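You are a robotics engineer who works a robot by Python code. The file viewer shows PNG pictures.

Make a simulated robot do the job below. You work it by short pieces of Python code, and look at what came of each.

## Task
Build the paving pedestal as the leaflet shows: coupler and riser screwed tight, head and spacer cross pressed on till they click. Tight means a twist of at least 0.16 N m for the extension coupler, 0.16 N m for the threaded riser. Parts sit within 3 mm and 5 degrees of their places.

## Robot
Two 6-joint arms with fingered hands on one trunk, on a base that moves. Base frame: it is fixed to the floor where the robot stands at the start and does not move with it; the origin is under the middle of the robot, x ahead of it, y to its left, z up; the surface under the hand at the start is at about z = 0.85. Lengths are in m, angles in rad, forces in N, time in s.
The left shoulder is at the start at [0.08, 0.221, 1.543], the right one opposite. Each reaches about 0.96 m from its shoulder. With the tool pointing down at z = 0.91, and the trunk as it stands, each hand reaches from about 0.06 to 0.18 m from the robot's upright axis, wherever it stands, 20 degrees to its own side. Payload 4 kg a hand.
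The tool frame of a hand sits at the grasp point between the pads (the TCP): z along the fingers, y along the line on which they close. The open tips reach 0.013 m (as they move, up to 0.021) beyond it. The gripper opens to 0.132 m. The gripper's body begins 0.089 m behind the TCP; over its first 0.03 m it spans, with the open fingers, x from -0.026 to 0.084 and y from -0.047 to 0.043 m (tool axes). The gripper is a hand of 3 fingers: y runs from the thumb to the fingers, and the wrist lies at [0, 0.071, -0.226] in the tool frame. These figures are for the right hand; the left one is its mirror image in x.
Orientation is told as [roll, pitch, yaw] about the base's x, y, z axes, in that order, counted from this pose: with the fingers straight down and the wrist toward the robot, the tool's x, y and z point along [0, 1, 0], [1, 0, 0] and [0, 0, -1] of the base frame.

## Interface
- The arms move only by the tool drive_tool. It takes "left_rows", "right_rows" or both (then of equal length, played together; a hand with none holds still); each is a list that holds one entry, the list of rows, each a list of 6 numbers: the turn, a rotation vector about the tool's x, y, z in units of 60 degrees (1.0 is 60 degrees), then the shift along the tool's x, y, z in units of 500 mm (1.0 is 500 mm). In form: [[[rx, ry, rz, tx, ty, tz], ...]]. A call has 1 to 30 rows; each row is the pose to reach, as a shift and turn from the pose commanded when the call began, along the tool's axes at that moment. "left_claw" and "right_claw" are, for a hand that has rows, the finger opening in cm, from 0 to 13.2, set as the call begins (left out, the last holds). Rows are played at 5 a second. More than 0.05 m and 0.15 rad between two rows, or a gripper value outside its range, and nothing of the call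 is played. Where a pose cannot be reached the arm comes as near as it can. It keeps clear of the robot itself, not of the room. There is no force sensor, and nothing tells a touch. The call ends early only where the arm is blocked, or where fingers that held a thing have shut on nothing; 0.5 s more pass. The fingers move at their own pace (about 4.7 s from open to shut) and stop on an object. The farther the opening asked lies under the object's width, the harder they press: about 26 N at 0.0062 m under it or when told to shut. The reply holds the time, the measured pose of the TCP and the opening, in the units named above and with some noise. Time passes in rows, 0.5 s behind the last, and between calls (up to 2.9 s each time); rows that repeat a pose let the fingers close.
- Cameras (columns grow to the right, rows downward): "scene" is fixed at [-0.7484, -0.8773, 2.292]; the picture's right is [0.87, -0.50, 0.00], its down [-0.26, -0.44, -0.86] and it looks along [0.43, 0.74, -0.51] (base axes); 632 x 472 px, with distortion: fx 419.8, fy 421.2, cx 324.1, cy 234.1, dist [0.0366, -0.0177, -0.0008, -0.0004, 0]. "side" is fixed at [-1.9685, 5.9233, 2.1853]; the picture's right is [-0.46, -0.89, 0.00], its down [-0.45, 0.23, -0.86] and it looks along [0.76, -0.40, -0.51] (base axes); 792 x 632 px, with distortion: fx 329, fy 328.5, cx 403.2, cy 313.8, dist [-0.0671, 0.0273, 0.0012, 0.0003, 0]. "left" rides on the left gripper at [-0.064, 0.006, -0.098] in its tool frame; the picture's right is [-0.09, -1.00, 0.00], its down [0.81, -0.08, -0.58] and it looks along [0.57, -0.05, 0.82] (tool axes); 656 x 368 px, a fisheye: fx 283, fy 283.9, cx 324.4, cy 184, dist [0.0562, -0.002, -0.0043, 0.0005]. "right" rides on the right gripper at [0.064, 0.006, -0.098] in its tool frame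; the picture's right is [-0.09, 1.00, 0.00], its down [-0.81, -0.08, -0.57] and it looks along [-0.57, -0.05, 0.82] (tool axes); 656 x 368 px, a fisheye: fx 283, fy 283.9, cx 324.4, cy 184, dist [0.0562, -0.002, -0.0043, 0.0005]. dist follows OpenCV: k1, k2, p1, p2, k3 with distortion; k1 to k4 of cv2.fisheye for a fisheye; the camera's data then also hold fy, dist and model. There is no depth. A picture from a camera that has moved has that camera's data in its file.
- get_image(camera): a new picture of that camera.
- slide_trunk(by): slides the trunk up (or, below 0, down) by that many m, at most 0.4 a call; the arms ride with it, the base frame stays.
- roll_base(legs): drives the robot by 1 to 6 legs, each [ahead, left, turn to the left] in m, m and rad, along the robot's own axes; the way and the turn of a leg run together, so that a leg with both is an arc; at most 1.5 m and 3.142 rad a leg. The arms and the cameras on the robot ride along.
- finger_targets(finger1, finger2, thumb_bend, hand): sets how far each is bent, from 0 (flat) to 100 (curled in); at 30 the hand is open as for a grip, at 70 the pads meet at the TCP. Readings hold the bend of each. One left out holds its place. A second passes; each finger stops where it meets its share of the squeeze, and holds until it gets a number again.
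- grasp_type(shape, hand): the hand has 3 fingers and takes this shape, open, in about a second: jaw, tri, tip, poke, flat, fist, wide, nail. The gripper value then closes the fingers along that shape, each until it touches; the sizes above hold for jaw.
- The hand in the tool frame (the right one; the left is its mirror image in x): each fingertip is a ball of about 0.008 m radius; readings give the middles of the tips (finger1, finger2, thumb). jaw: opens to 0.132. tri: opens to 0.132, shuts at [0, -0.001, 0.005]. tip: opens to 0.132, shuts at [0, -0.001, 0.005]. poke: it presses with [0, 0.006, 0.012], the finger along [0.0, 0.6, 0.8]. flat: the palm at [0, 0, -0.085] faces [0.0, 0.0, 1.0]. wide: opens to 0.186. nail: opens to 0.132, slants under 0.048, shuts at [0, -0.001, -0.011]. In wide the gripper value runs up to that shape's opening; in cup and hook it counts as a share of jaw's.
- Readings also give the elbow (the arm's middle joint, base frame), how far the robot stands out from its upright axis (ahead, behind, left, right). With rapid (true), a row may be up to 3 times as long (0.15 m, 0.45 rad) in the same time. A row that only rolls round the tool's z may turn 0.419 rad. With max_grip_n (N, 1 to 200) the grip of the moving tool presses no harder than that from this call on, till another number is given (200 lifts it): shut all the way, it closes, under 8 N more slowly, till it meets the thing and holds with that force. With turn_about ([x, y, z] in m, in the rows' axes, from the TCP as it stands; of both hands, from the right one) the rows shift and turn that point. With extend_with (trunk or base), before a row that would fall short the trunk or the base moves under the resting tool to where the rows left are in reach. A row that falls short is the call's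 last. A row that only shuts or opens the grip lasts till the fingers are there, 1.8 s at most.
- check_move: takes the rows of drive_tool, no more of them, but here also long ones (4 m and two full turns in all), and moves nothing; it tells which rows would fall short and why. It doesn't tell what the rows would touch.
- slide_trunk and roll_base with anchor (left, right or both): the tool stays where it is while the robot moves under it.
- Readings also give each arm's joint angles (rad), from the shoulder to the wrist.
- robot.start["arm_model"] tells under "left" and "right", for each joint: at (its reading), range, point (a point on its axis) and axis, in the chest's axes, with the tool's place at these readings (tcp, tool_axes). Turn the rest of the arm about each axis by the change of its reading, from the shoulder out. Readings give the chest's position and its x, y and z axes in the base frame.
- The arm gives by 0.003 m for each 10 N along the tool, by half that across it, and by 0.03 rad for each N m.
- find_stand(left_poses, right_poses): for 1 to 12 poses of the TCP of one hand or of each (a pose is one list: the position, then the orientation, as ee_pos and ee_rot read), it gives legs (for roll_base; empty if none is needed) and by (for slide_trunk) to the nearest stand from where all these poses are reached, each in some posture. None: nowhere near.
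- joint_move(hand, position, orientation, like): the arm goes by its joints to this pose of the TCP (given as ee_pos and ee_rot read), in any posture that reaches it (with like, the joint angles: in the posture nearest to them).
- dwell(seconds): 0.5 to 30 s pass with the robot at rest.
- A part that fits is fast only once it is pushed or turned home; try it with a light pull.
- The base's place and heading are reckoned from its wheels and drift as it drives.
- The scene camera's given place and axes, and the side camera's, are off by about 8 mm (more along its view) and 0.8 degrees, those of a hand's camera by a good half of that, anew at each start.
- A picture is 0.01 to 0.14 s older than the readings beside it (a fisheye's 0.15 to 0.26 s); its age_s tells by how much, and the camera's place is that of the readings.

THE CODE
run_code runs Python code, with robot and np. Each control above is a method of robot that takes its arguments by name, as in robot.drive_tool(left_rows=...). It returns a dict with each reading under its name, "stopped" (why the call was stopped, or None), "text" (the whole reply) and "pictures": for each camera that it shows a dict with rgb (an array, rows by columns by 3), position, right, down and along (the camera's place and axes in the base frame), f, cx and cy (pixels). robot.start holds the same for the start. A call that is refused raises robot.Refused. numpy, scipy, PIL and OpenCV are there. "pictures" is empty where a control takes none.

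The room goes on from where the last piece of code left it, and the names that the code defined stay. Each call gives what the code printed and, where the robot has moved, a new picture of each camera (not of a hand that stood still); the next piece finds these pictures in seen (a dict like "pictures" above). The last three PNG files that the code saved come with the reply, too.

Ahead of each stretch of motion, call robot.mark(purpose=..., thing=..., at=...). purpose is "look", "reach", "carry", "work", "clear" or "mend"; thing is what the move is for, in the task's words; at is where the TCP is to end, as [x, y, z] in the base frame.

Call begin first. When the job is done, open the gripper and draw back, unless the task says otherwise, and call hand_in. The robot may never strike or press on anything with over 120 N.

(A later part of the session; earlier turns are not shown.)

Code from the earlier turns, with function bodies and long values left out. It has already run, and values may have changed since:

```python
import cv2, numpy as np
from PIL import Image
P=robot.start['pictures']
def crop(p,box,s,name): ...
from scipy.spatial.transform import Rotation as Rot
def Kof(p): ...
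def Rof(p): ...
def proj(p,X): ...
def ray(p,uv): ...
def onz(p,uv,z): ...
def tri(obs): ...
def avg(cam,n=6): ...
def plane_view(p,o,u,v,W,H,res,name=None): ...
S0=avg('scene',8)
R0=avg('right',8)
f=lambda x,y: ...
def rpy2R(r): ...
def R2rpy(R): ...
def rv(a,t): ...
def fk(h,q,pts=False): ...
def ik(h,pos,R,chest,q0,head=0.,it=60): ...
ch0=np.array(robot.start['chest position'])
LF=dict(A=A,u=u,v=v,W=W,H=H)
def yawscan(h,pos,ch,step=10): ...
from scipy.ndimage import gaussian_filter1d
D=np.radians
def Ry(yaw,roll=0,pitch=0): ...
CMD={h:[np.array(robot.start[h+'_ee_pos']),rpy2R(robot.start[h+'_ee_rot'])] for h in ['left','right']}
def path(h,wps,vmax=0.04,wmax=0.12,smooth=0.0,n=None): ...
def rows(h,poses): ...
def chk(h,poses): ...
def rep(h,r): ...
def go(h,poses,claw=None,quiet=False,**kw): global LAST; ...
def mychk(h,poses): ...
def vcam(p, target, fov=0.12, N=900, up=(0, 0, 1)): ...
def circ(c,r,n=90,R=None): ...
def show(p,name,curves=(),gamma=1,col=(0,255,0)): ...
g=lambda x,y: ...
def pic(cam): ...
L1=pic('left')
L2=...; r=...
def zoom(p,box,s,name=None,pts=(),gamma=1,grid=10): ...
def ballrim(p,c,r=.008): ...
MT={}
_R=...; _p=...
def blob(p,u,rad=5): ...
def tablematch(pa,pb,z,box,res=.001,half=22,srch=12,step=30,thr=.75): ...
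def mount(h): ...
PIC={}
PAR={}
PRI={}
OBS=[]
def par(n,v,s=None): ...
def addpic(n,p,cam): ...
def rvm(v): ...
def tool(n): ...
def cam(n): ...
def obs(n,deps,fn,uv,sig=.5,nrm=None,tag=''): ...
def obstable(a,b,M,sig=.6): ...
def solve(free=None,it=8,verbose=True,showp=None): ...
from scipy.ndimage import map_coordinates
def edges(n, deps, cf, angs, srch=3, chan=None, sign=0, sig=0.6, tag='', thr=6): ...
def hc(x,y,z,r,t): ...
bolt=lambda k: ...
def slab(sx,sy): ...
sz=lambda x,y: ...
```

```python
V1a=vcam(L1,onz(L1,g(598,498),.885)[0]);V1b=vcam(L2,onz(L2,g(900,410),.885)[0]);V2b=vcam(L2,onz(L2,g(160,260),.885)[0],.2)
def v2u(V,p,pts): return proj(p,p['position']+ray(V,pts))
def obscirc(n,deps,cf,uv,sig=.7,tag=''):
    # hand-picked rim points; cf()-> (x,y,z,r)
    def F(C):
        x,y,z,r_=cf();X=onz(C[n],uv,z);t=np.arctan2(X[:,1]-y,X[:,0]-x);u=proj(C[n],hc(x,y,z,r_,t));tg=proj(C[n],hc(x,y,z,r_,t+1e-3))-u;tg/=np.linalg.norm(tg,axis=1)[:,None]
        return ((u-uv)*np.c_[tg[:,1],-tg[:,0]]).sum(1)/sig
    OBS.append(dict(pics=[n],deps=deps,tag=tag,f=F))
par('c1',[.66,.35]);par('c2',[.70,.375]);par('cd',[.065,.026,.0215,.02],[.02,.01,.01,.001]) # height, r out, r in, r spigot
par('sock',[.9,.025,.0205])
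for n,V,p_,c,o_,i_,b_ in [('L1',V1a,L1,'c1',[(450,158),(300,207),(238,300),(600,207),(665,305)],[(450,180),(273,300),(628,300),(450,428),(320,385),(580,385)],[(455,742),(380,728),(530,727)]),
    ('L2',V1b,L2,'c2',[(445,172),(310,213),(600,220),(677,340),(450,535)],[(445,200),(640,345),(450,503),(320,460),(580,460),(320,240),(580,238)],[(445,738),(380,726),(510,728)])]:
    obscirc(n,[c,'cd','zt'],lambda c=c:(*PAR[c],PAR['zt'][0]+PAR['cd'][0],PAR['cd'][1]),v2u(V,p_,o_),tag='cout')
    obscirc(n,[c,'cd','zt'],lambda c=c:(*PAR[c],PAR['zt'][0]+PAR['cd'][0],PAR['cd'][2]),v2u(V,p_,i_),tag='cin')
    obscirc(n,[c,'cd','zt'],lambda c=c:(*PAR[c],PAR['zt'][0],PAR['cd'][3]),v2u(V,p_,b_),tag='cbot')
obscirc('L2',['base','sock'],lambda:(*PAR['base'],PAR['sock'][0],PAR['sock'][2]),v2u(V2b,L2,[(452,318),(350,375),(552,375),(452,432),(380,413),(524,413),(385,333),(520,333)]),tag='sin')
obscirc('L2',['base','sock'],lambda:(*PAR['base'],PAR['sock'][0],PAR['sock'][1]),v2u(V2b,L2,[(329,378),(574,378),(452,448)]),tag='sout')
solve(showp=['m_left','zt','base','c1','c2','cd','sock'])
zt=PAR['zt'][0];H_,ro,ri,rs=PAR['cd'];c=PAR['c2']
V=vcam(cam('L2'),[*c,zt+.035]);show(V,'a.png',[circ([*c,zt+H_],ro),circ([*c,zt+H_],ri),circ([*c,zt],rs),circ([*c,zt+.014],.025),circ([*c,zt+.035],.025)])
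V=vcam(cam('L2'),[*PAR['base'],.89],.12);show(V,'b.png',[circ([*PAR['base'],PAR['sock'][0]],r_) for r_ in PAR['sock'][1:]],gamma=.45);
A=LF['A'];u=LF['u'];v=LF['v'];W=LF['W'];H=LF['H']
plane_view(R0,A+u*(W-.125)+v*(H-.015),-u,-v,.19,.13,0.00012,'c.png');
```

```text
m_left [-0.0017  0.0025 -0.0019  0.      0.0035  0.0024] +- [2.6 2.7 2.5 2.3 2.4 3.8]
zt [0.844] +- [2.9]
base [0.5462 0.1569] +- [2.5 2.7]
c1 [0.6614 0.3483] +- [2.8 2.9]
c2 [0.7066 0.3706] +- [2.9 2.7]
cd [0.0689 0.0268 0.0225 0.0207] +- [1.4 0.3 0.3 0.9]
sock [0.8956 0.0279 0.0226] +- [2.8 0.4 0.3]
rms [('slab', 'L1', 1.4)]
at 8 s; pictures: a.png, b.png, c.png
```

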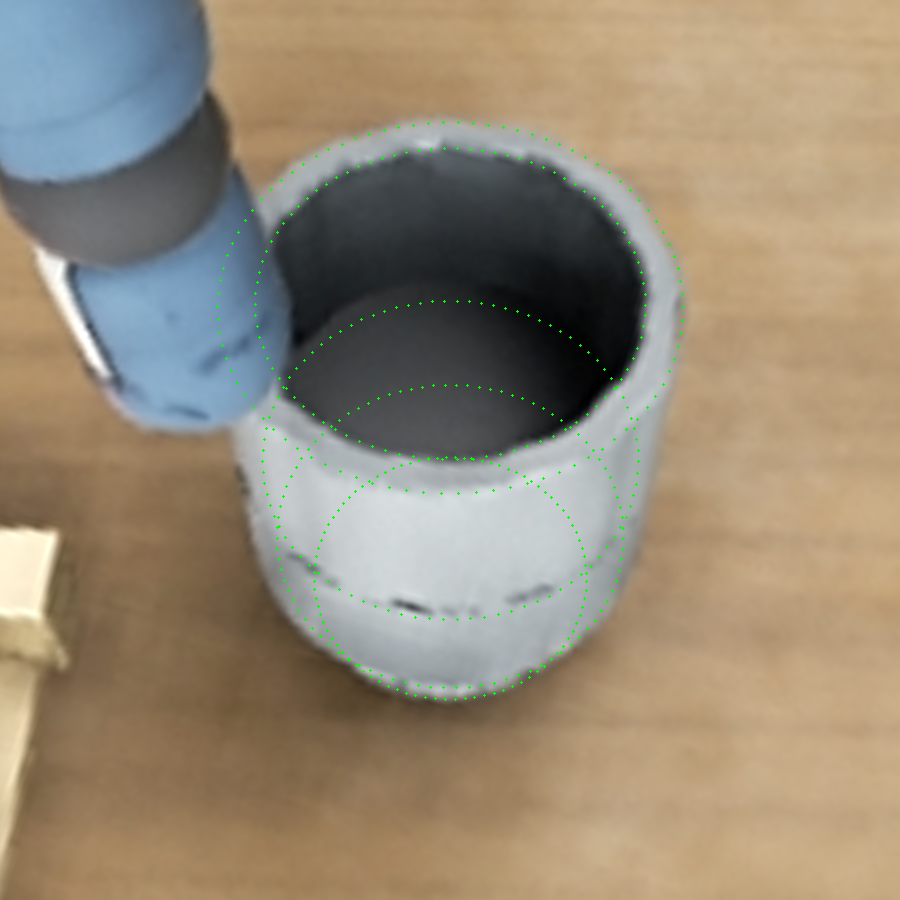

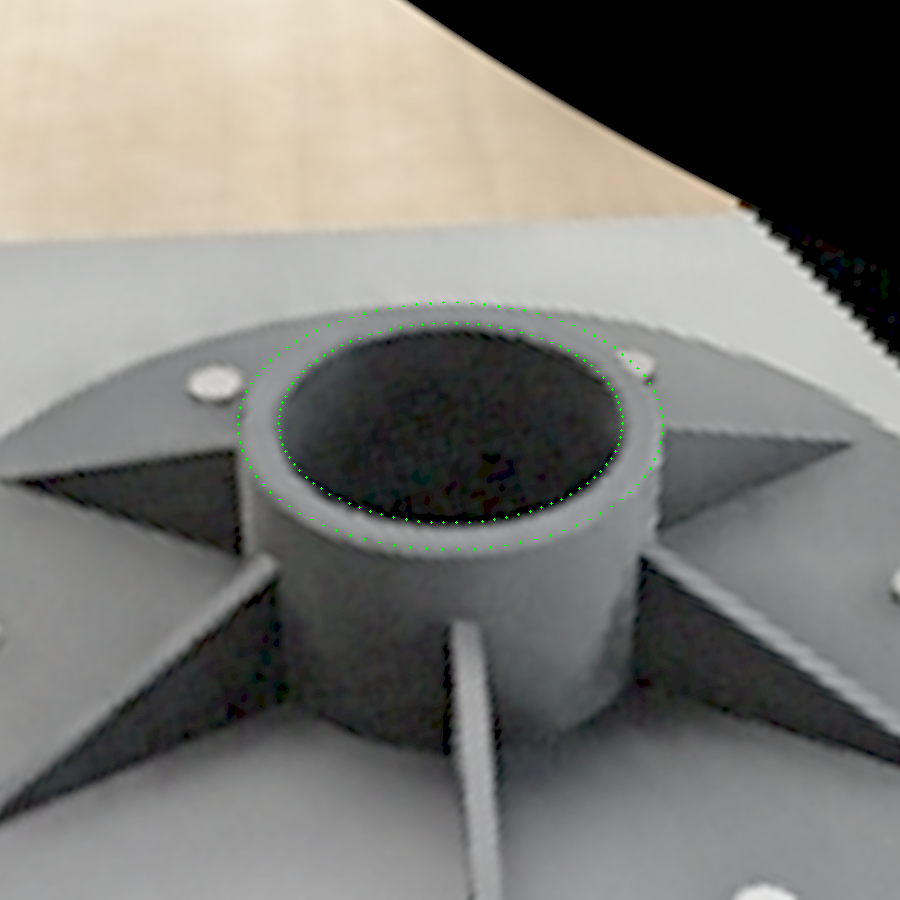

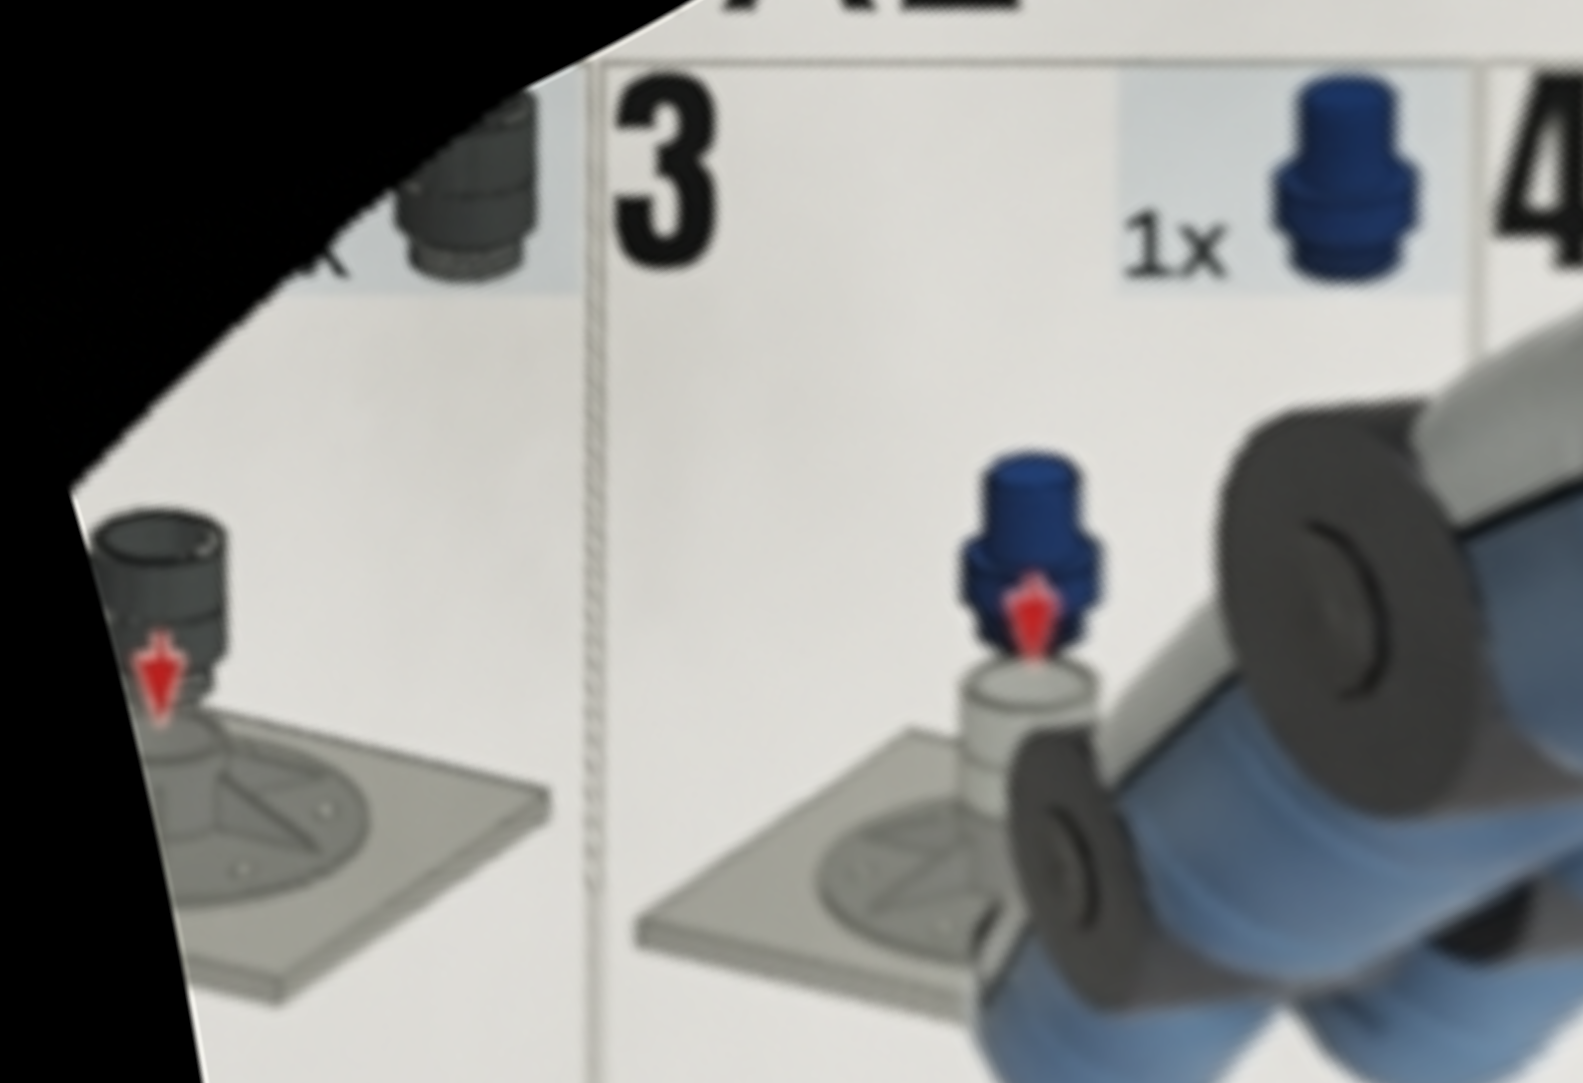

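```python
c=PAR['c2']
for yaw in [-135,-150,-160]:
    ps=path('left',[([*c,.955],Ry(yaw)),([*c,.899],Ry(yaw))],smooth=.6,vmax=.018)
    mychk('left',ps);chk('left',ps)
```

```text
[(0.0, 0.87), (0.0, 0.83), (0.0, 0.76), (0.0, 0.7), (0.0, 0.7), (0.0, 0.64), (0.0, 0.52), (0.0, 0.38), (0.0, 0.29)] [ 0.1702  0.7884  0.      0.3296 -0.6728 -0.6321 -2.0758]
9 rows: every row is in reach
left fingertips at the last pose, as now bent (base frame): [[0.662, 0.343, 0.893], [0.679, 0.326, 0.893], [0.742, 0.406, 0.894]]
[(0.0, 0.87), (0.0, 0.81), (0.0, 0.71), (0.0, 0.59), (0.0, 0.47), (0.0, 0.34), (0.0, 0.33), (0.0, 0.35), (0.0, 0.39), (0.0, 0.42), (0.0, 0.44)] [ 0.1986  0.6963  0.      0.5086 -0.3842 -0.5702 -2.5625]
11 rows: every row is in reach
left fingertips at the last pose, as now bent (base frame): [[0.657, 0.355, 0.893], [0.669, 0.335, 0.893], [0.75, 0.396, 0.894]]
[(0.0, 0.87), (0.0, 0.82), (0.0, 0.72), (0.0, 0.6), (0.0, 0.48), (0.0, 0.35), (0.0, 0.2), (0.0, 0.05), (0.0, 0.05), (0.0, 0.06), (0.0, 0.08), (0.0, 0.09), (0.0, 0.09)] [ 0.2196  0.6755  0.      0.5474 -0.157  -0.5379 -2.9085]
13 rows: every row is in reach
left fingertips at the last pose, as now bent (base frame): [[0.655, 0.364, 0.893], [0.663, 0.342, 0.893], [0.754, 0.388, 0.894]]
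at 8 s; pictures: scene, side
```

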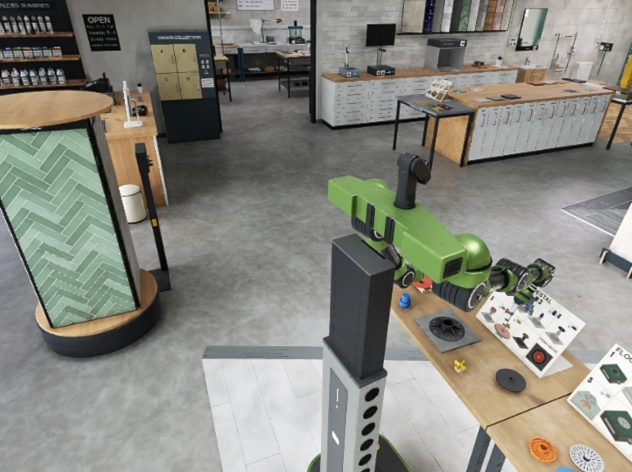

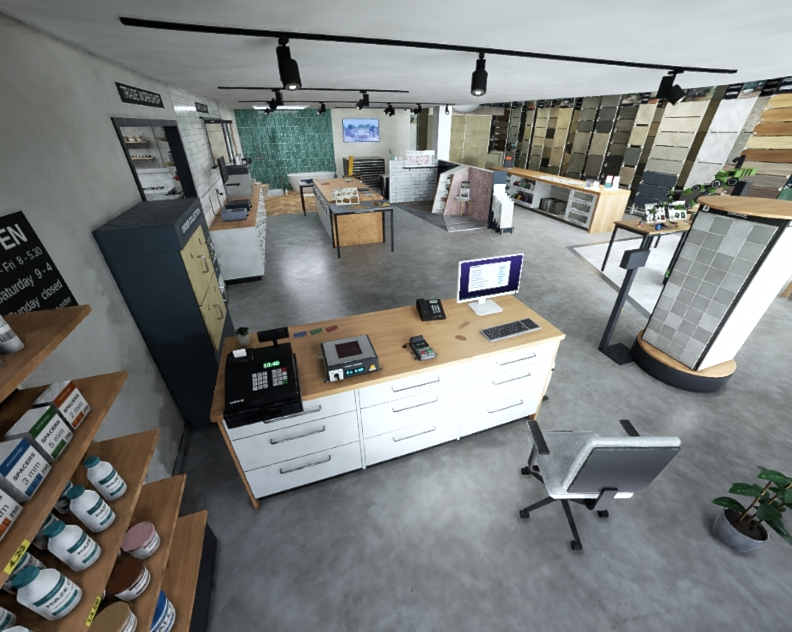

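```python
robot.mark(purpose='reach',thing='extension coupler',at=[float(c[0]),float(c[1]),.899])
ps=path('left',[([*c,.952],Ry(-148)),([*c,.936],Ry(-148))],smooth=.5,vmax=.018)
r=go('left',ps)
L3=pic('left');addpic('L3',L3,'left')
V=vcam(cam('L3'),[*c,zt+.035]);show(V,'a.png',[circ([*c,zt+H_],ro),circ([*c,zt+H_],ri),circ([*c,zt],rs)])
zoom(L3,(0,0,656,368),2.4,'b.png',proj(cam('L3'),np.r_[bolt(np.arange(6)),[slab(a,b) for a in(-1,1) for b in(-1,1)]]));
```

```text
t 10.4 stopped None | pos [0.7062 0.3692 0.9343] rot [  -0.06    0.29 -147.94] open 0.0853 bend [44.0, 44.0, 44.0]
   meas-cmd mm [-0.4 -1.4 -1.7] deg [ 0.2  -0.21  0.06] q [0.194, 0.593, 0.0, 0.808, -0.342, -0.761, -2.604] chest [0.0063, 0.0015, 1.5469]
   tips [[-0.0125, 0.0498, 0.0044], [0.0117, 0.0499, 0.0051], [-0.0005, -0.051, 0.0043]]
at 10 s; pictures: scene, left, side, a.png, b.png
```

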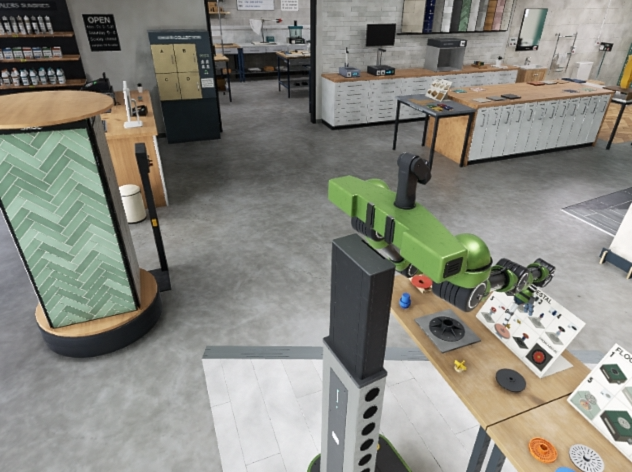

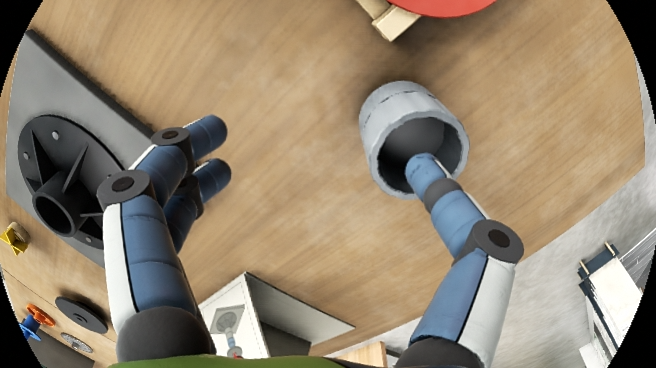

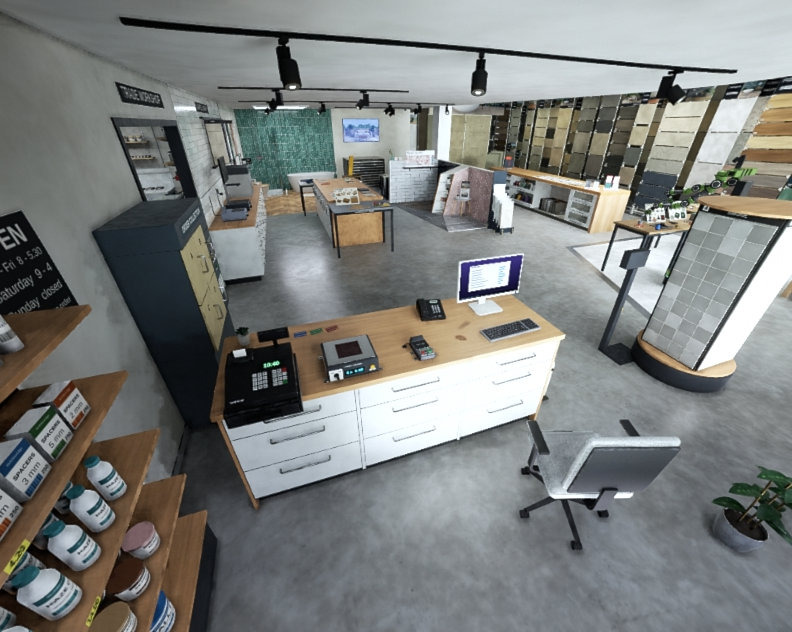

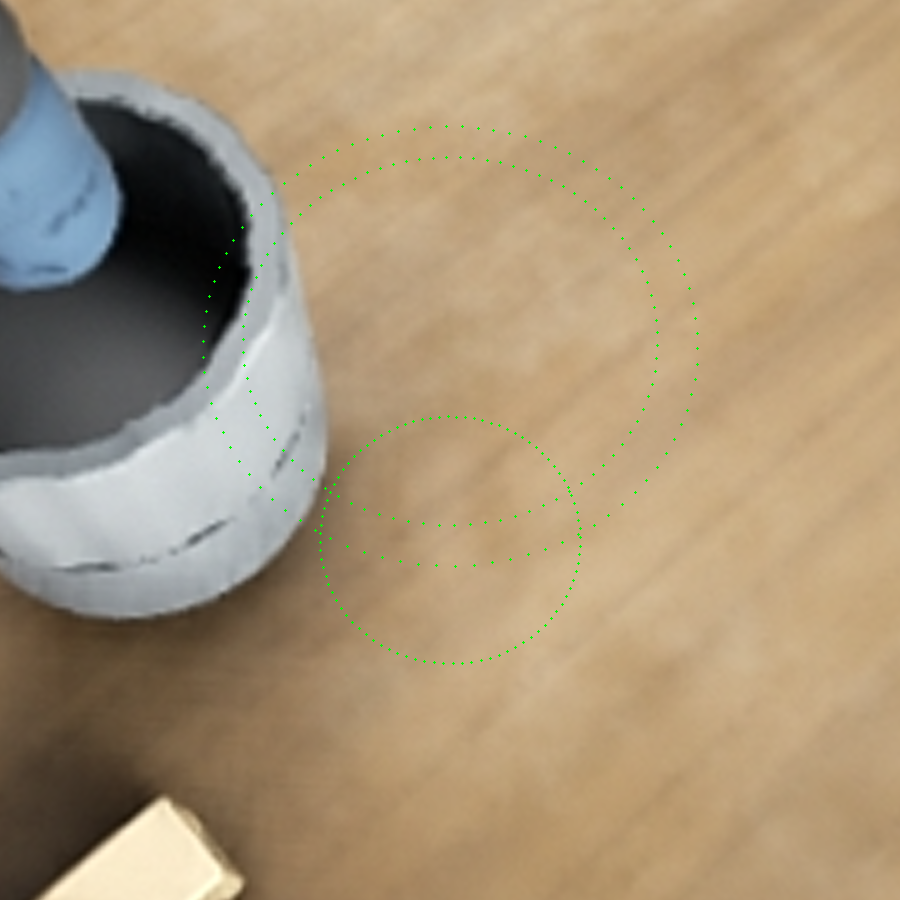

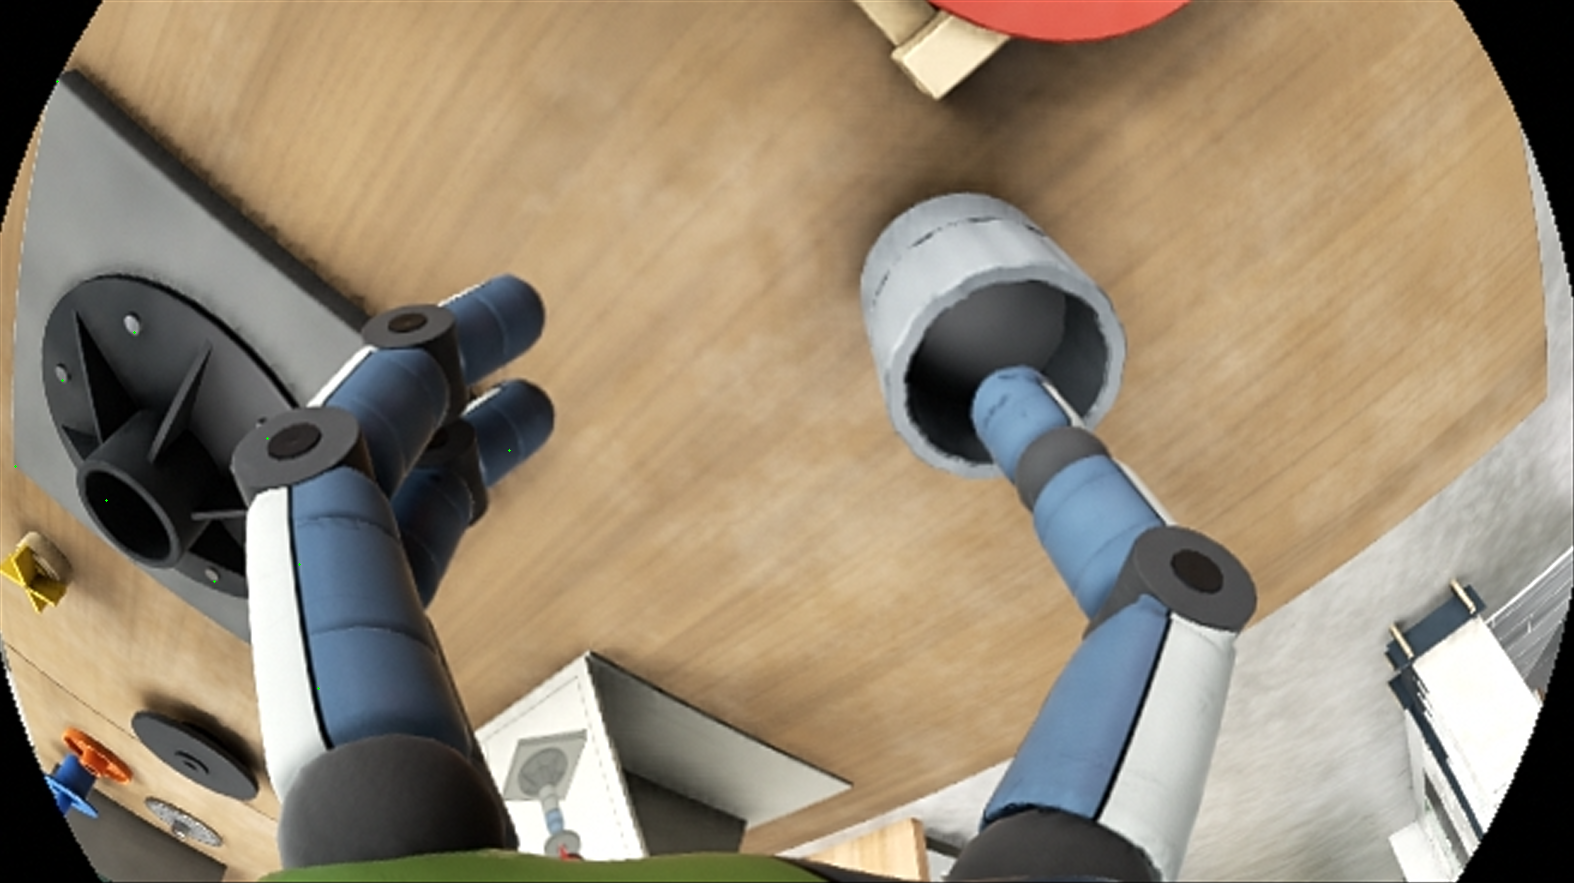

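```python
g2=lambda x,y:np.array([x/2.4,y/2.4])
obstable('L2','L3',tablematch(cam('L2'),cam('L3'),zt,(.5,1.0,.1,.68),thr=.75))
obstable('L1','L3',tablematch(cam('L1'),cam('L3'),zt,(.4,1.0,.1,.68),thr=.75))
for k,u_ in [(2,(132,322)),(3,(61,372)),(5,(211,575))]: obs('L3',['bolt','base'],lambda k=k:bolt(k),blob(L3,g2(*u_),4),.4)
for nm,u_,s_ in [('lfl',(589,653),1.2),('head',(190,767),.8)]: obs('L3',[nm],lambda nm=nm:PAR[nm],g2(*u_),s_)
par('c3',[.745,.395])
obscirc('L3',['c3','cd','zt'],lambda:(*PAR['c3'],PAR['zt'][0]+PAR['cd'][0],PAR['cd'][2]),np.array([g2(*u_) for u_ in [(905,385),(930,320),(1020,280),(1080,298),(1107,350),(1090,407),(930,442),(975,461),(970,290)]]),tag='cin')
obscirc('L3',['c3','cd','zt'],lambda:(*PAR['c3'],PAR['zt'][0]+PAR['cd'][0],PAR['cd'][1]),np.array([g2(*u_) for u_ in [(1126,350),(1110,408),(920,457),(975,477),(1020,265)]]),tag='cout')
solve(showp=['m_left','zt','base','c1','c2','c3','cd','sock','p_L3'])
rr=robot.get_image(camera='left');print(rr['text'],rr['taken'])
L3b=rr['pictures']['left']
print(np.abs(L3b['rgb'].astype(int)-L3['rgb']).mean(),np.abs(seen['left']['rgb'].astype(int)-L3['rgb']).mean())
Image.fromarray(np.hstack([zoom(p,(330,50,520,230),4) for p in (L3,L3b)])).save('a.png')
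```

```text
m_left [-0.0018 -0.0012 -0.0023 -0.0005  0.0044  0.0016] +- [1.7 1.7 2.5 1.6 1.7 3.6]
zt [0.844] +- [2.7]
base [0.5478 0.1604] +- [1.4 1.5]
c1 [0.6627 0.3521] +- [1.8 1.8]
c2 [0.7079 0.3741] +- [1.9 1.7]
cd [0.0696 0.0268 0.0226 0.0203] +- [1.3 0.3 0.2 0.9]
sock [0.8961 0.0279 0.0226] +- [2.7 0.4 0.3]
p_L3 [ 0.0004 -0.0004  0.0004 -0.0011  0.0001  0.0008] +- [0.6 0.6 0.5 1.2 1.2 1.1]
c3 [0.7494 0.3958] +- [2.  1.8]
rms [('slab', 'L1', 1.5), ('cout', 'L3', 1.7)]
taken 
1.028347583068222 3.2433984513078826
at 10 s; pictures: a.png
```

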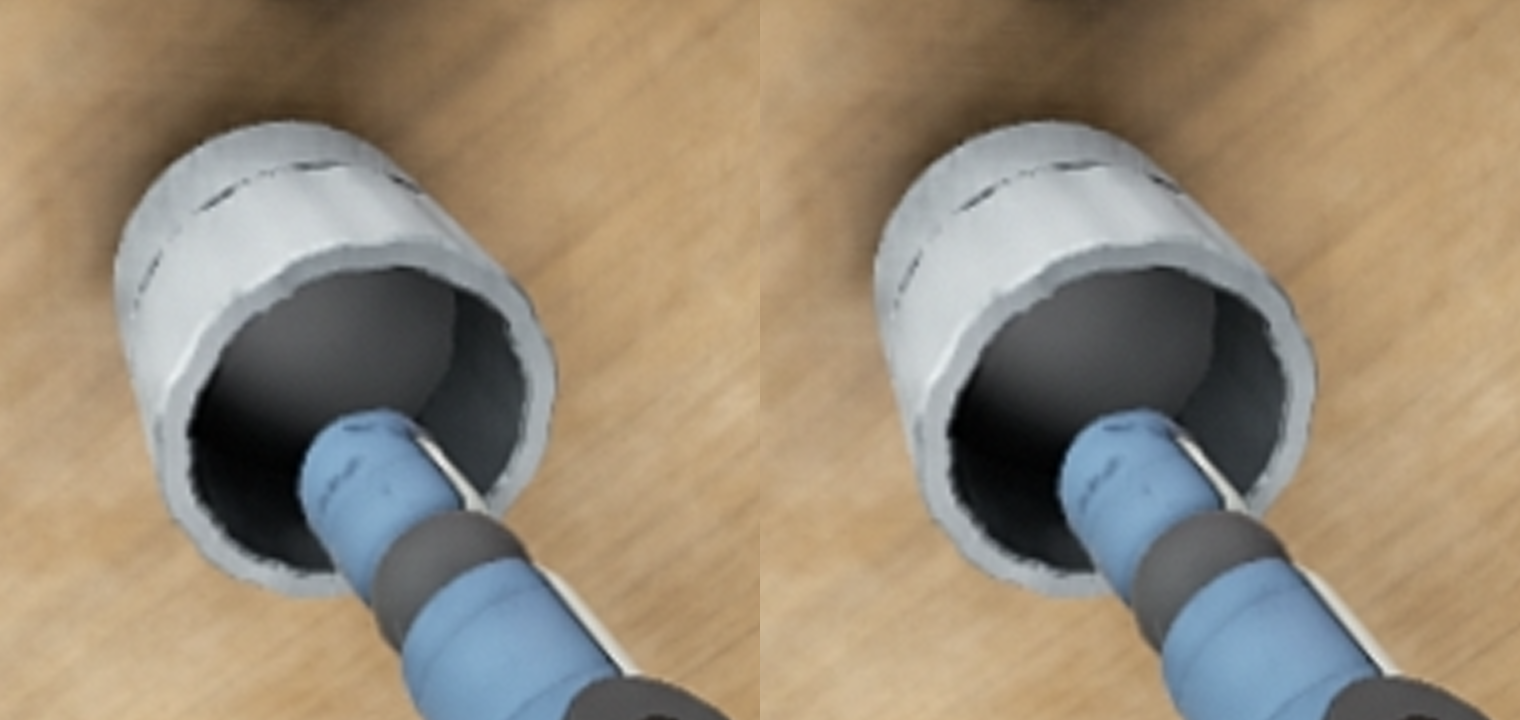

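```python
LAST=r=robot.dwell(seconds=0.7);rep('left',r)
L3c=pic('left')
Image.fromarray(np.hstack([zoom(p,(330,50,520,230),4) for p in (L3,L3c)])).save('a.png')
c=PAR['c3']
for dz in [0,-.04,-.06,-.08]:
    q,e,m=ik('left',[*c,.899],Ry(-148),np.array(LAST['chest position'])+[0,0,dz],LAST['left_joint angles']);print(dz,q,e,m)
    print(yawscan('left',[.548,.16,.94],ch0+[0,0,dz]))
```

```text
t 11.1 stopped None | pos [0.7061 0.3691 0.9343] rot [   0.06    0.29 -147.94] open 0.0853 bend [44.0, 44.0, 44.0]
   meas-cmd mm [-0.5 -1.5 -1.7] deg [ 0.1  -0.27  0.06] q [0.194, 0.593, 0.0, 0.81, -0.342, -0.759, -2.602] chest [0.0062, 0.0015, 1.5469]
   tips [[-0.0125, 0.0498, 0.0044], [0.0117, 0.0499, 0.0051], [-0.0005, -0.051, 0.0043]]
0 [ 0.2244  0.9576  0.      0.0349 -0.4416 -0.3591 -2.4776] 0.04157883566089867 0.0
..#|#########|##.......|....#####|#######..|..
-0.04 [ 0.2245  0.9491  0.      0.1505 -0.4444 -0.4731 -2.4839] 0.014399763589857109 0.11561129870774212
..#|#########|#........|.....####|#######..|..
-0.06 [ 0.2243  0.8955  0.      0.3135 -0.394  -0.5783 -2.5458] 7.374060304750887e-05 0.27854703168085443
..#|#########|#........|......###|#######..|..
-0.08 [ 0.2243  0.8043  0.      0.5559 -0.3238 -0.7201 -2.6337] 3.790626794770483e-05 0.36823019631538356
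..#|#########|.........|......###|#######..|..
at 11 s; pictures: scene, side, a.png
```

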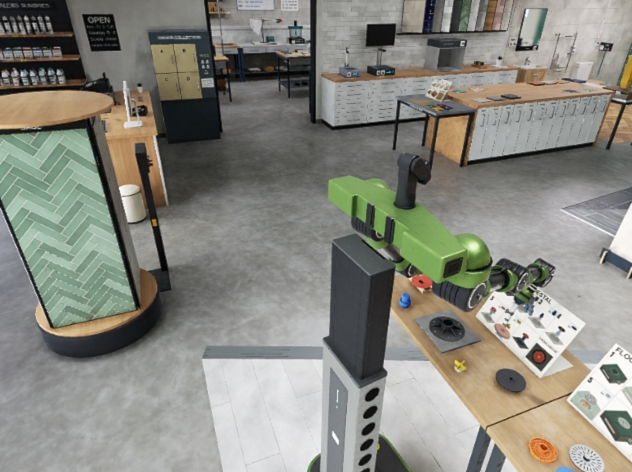

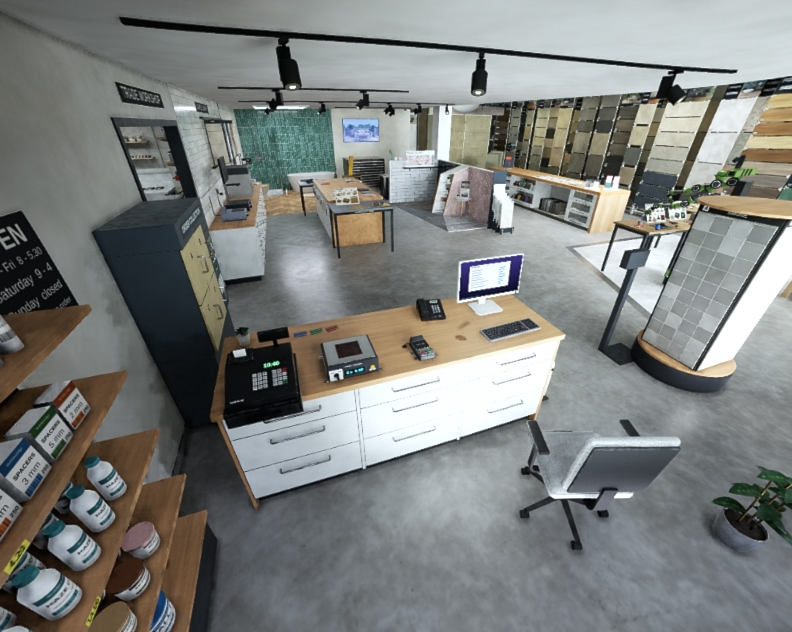

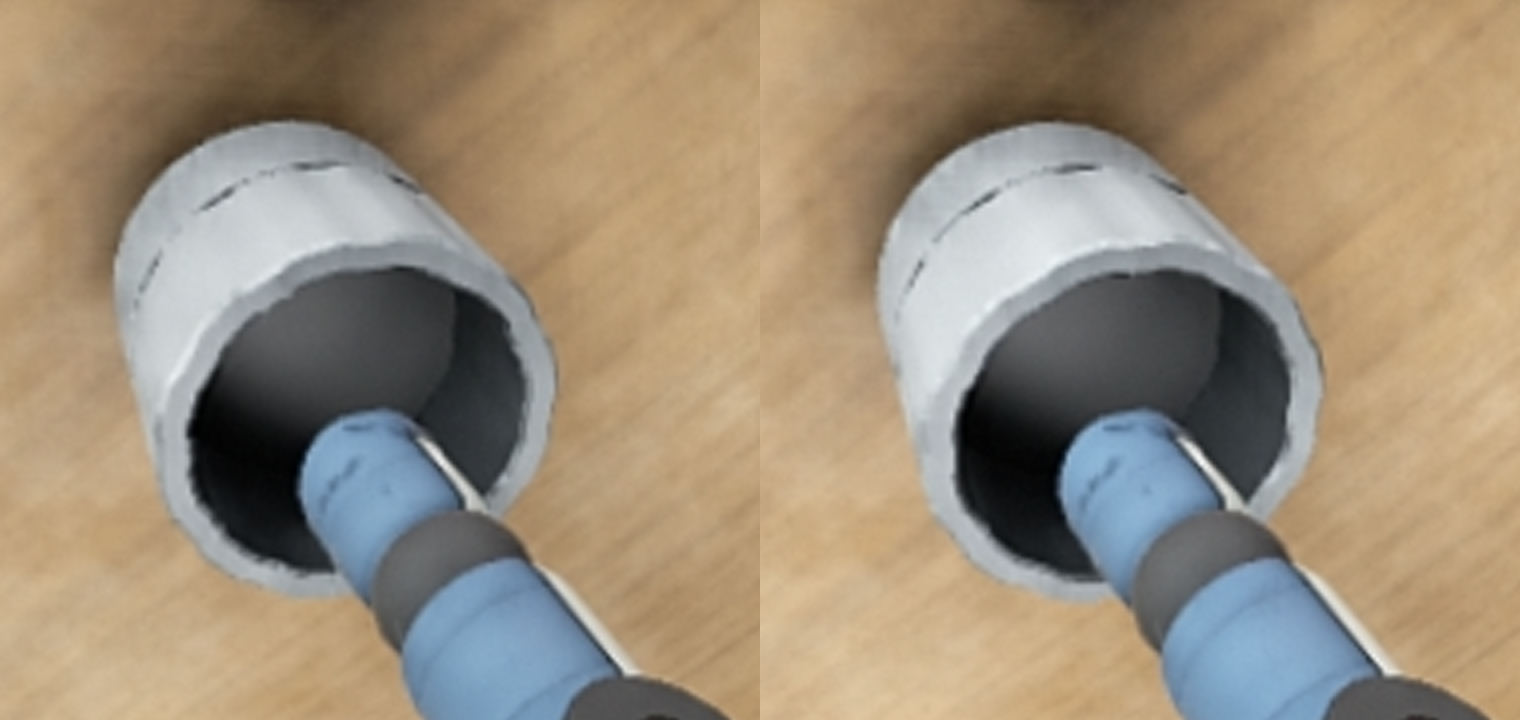

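```python
def camtool(p,h='left'):
    t,R=mount(h);Rt=Rof(p)@R.T;return p['position']-Rt@t,Rt
for n,p in [('L1',L1),('L2',L2),('L3',L3),('L3c',L3c)]:
    pt,Rt=camtool(p);e=lambda R:np.degrees(Rot.from_matrix(R@p['cmd'][1].T).as_rotvec()).round(2)
    print(n,'cam',((pt-p['cmd'][0])*1e3).round(1),e(Rt),'read',((p['tp']-p['cmd'][0])*1e3).round(1),e(p['tR']),('BA',((tool(n)[0]-p['cmd'][0])*1e3).round(1),e(tool(n)[1])) if n in PIC else '')
c=PAR['c3']+[.0005,.0003]
robot.mark(purpose='reach',thing='extension coupler',at=[float(c[0]),float(c[1]),.899])
LAST=r=robot.slide_trunk(by=-0.07,anchor='left');rep('left',r);print(r['right_ee_pos'])
CMD['right'][0][2]-=0.07
ps=path('left',[([c[0]+.001,c[1]+.001,.937],Ry(-148))],vmax=.018)
r=go('left',ps)
L4=pic('left');addpic('L4',L4,'left')
zt=PAR['zt'][0];H_,ro,ri,rs=PAR['cd']
V=vcam(cam('L4'),[*c,zt+.035]);show(V,'a.png',[circ([*c,zt+H_],ro),circ([*c,zt+H_],ri),circ([*c,zt],rs)]);
```

```text
L1 cam [-0.8 -0.1 -1.4] [ 0.17  0.05 -0.24] read [-0.9 -2.  -1.3] [ 0.15  0.06 -0.05] ('BA', array([-0.6, -0.6, -1.2]), array([ 0.17,  0.01, -0.21]))
L2 cam [-1.4 -0.7 -0.2] [0.26 0.19 0.21] read [-2.2  0.2 -2. ] [0.14 0.25 0.25] ('BA', array([-2.7, -0.5, -1.6]), array([0.24, 0.27, 0.24]))
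L3 cam [-0. -2. -2.] [ 0.06 -0.17  0.05] read [-0.4 -1.4 -1.7] [ 0.2  -0.21  0.06] ('BA', array([ 0.1, -2.1, -1.4]), array([ 0.07, -0.18,  0.11]))
L3c cam [-0.1 -2.1 -2.1] [ 0.06 -0.19  0.06] read [-0.5 -1.5 -1.7] [ 0.1  -0.27  0.06] 
t 12.9 stopped None | pos [0.7065 0.3684 0.9345] rot [   0.06    0.29 -147.94] open 0.0853 bend [44.0, 44.0, 44.0]
   meas-cmd mm [-0.1 -2.2 -1.5] deg [ 0.1  -0.27  0.06] q [0.194, 0.548, 0.0, 1.094, -0.279, -0.988, -2.698] chest [0.0059, 0.0009, 1.4773]
   tips [[-0.0125, 0.0498, 0.0044], [0.0117, 0.0499, 0.0051], [-0.0005, -0.051, 0.0043]]
[0.6779, -0.0817, 1.0033]
t 14.4 stopped None | pos [0.7513 0.3968 0.9355] rot [   0.06    0.29 -147.94] open 0.0853 bend [44.0, 44.0, 44.0]
   meas-cmd mm [ 0.4 -0.3 -1.5] deg [ 0.1  -0.27  0.06] q [0.223, 0.747, 0.0, 0.747, -0.29, -0.838, -2.681] chest [0.006, 0.001, 1.4773]
   tips [[-0.0125, 0.0498, 0.0044], [0.0117, 0.0499, 0.0051], [-0.0005, -0.051, 0.0043]]
at 14 s; pictures: scene, right, left, side, a.png
```

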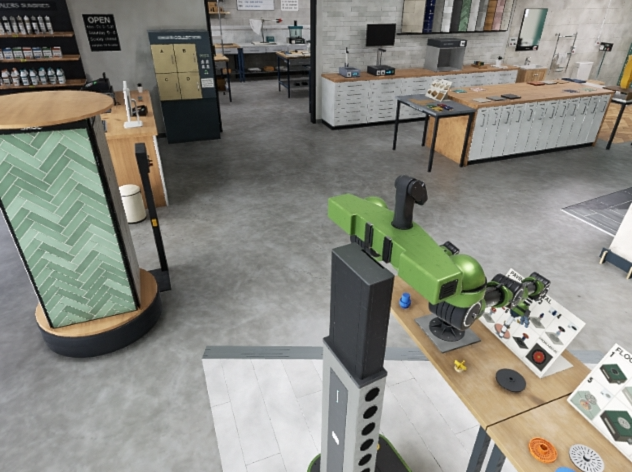

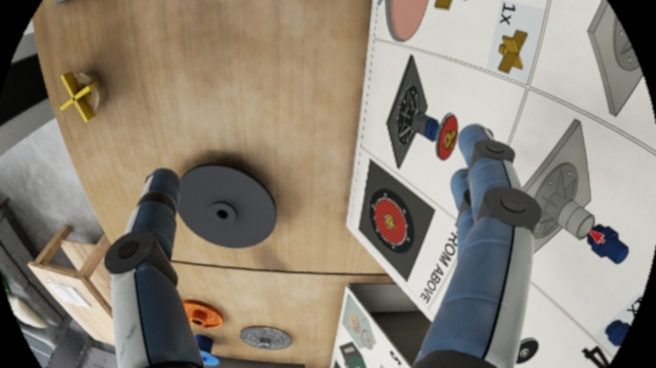

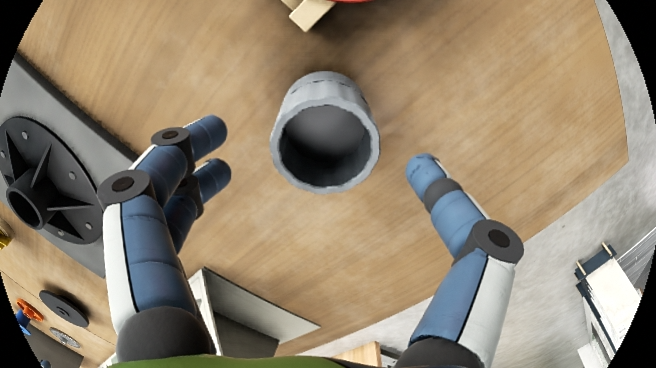

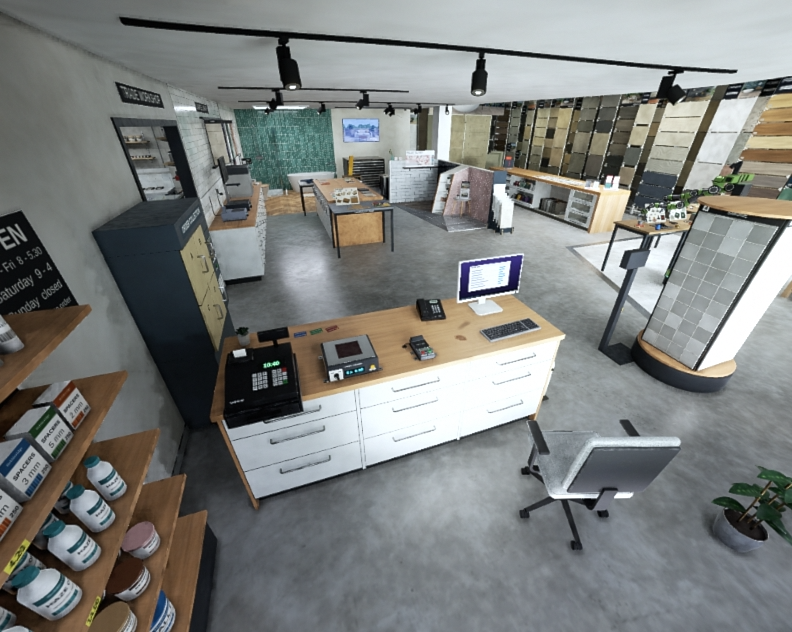

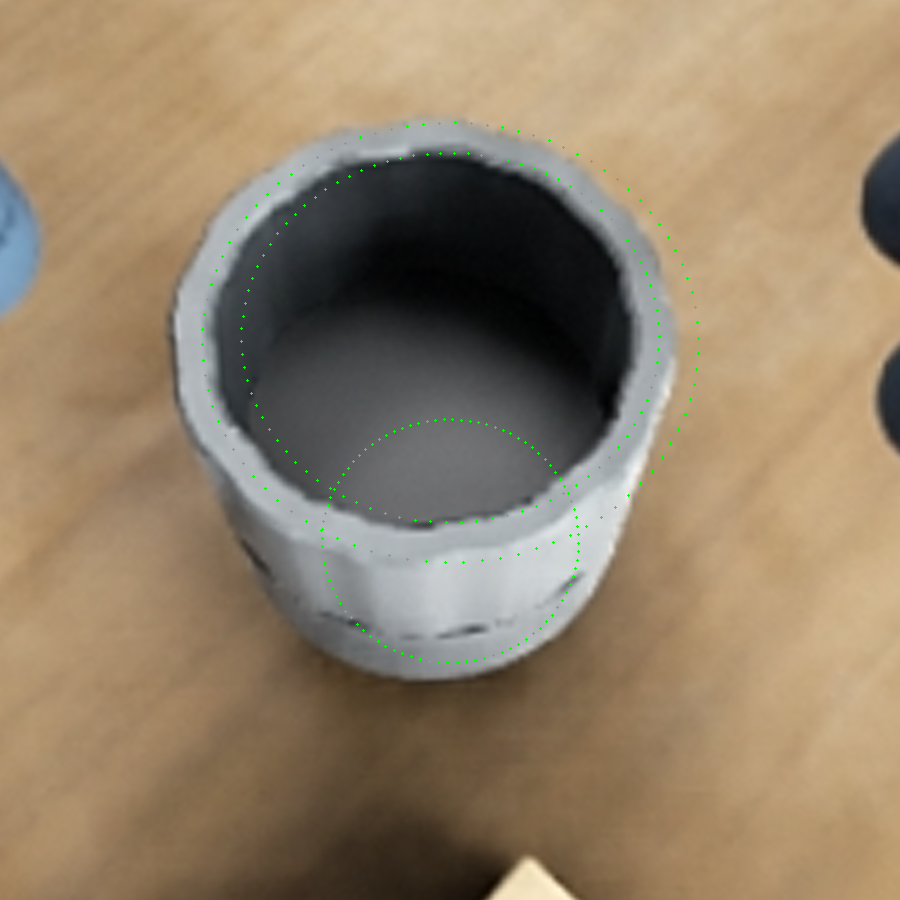

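```python
R1=pic('right');addpic('R1',R1,'right');S1=pic('scene')
obstable('R0','R1',tablematch(cam('R0'),cam('R1'),zt,(.3,.75,-.5,.05),thr=.7,step=24))
obstable('L3','L4',tablematch(cam('L3'),cam('L4'),zt,(.5,1.0,.1,.68),thr=.8,step=40))
obstable('L1','L4',tablematch(cam('L1'),cam('L4'),zt,(.5,1.0,.1,.68),thr=.8,step=40))
par('c4',PAR['c3']+[.0025,.0015])
for k in range(2):
    e1=edges('L4',['c4','cd','zt'],lambda t:hc(*PAR['c4'],PAR['zt'][0]+PAR['cd'][0],PAR['cd'][2],t),range(0,360,15),3,[.33]*3,1,tag='cin',sig=.9)
    solve(showp=['m_left','m_right','zt','base','c3','c4','cd','sock','p_L4'],verbose=k)
pt,Rt=tool('L4');print('coupler in tool',Rt.T@(np.r_[PAR['c4'],.894]-pt),pt,CMD['left'][0])
A2=np.array([.6923,-.2567,.845])
plane_view(cam('R1'),A2+u*(.30)+v*(.27),-u,-v,.31,.28,0.0002,'a.png');zoom(S1,(470,255,600,385),8,'b.png');
```

```text
m_left [-0.0006 -0.0017 -0.0027 -0.0011  0.0052  0.0016] +- [1.6 1.6 2.4 1.4 1.4 3.5]
m_right [ 0.0018  0.0056  0.0029 -0.0033  0.0018 -0.0032] +- [2.3 2.2 2.4 4.4 4.3 5.3]
zt [0.8443] +- [2.5]
base [0.5493 0.1599] +- [1.2 1.4]
cd [0.0697 0.0269 0.0226 0.0203] +- [1.2 0.3 0.2 0.9]
sock [0.8965 0.0279 0.0226] +- [2.5 0.4 0.3]
c3 [0.7512 0.3956] +- [1.8 1.6]
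p_L4 [-0.0007 -0.0011 -0.0007 -0.0014  0.0014  0.0005] +- [0.5 0.5 0.4 1.1 1.2 1. ]
c4 [0.7523 0.3963] +- [1.7 1.7]
rms [('slab', 'L1', 1.5), ('cout', 'L3', 1.7)]
coupler in tool [ 0.001  -0.0016  0.0406] [0.7503 0.3962 0.9346] [0.7509 0.3971 0.937 ]
at 14 s; pictures: a.png, b.png
```

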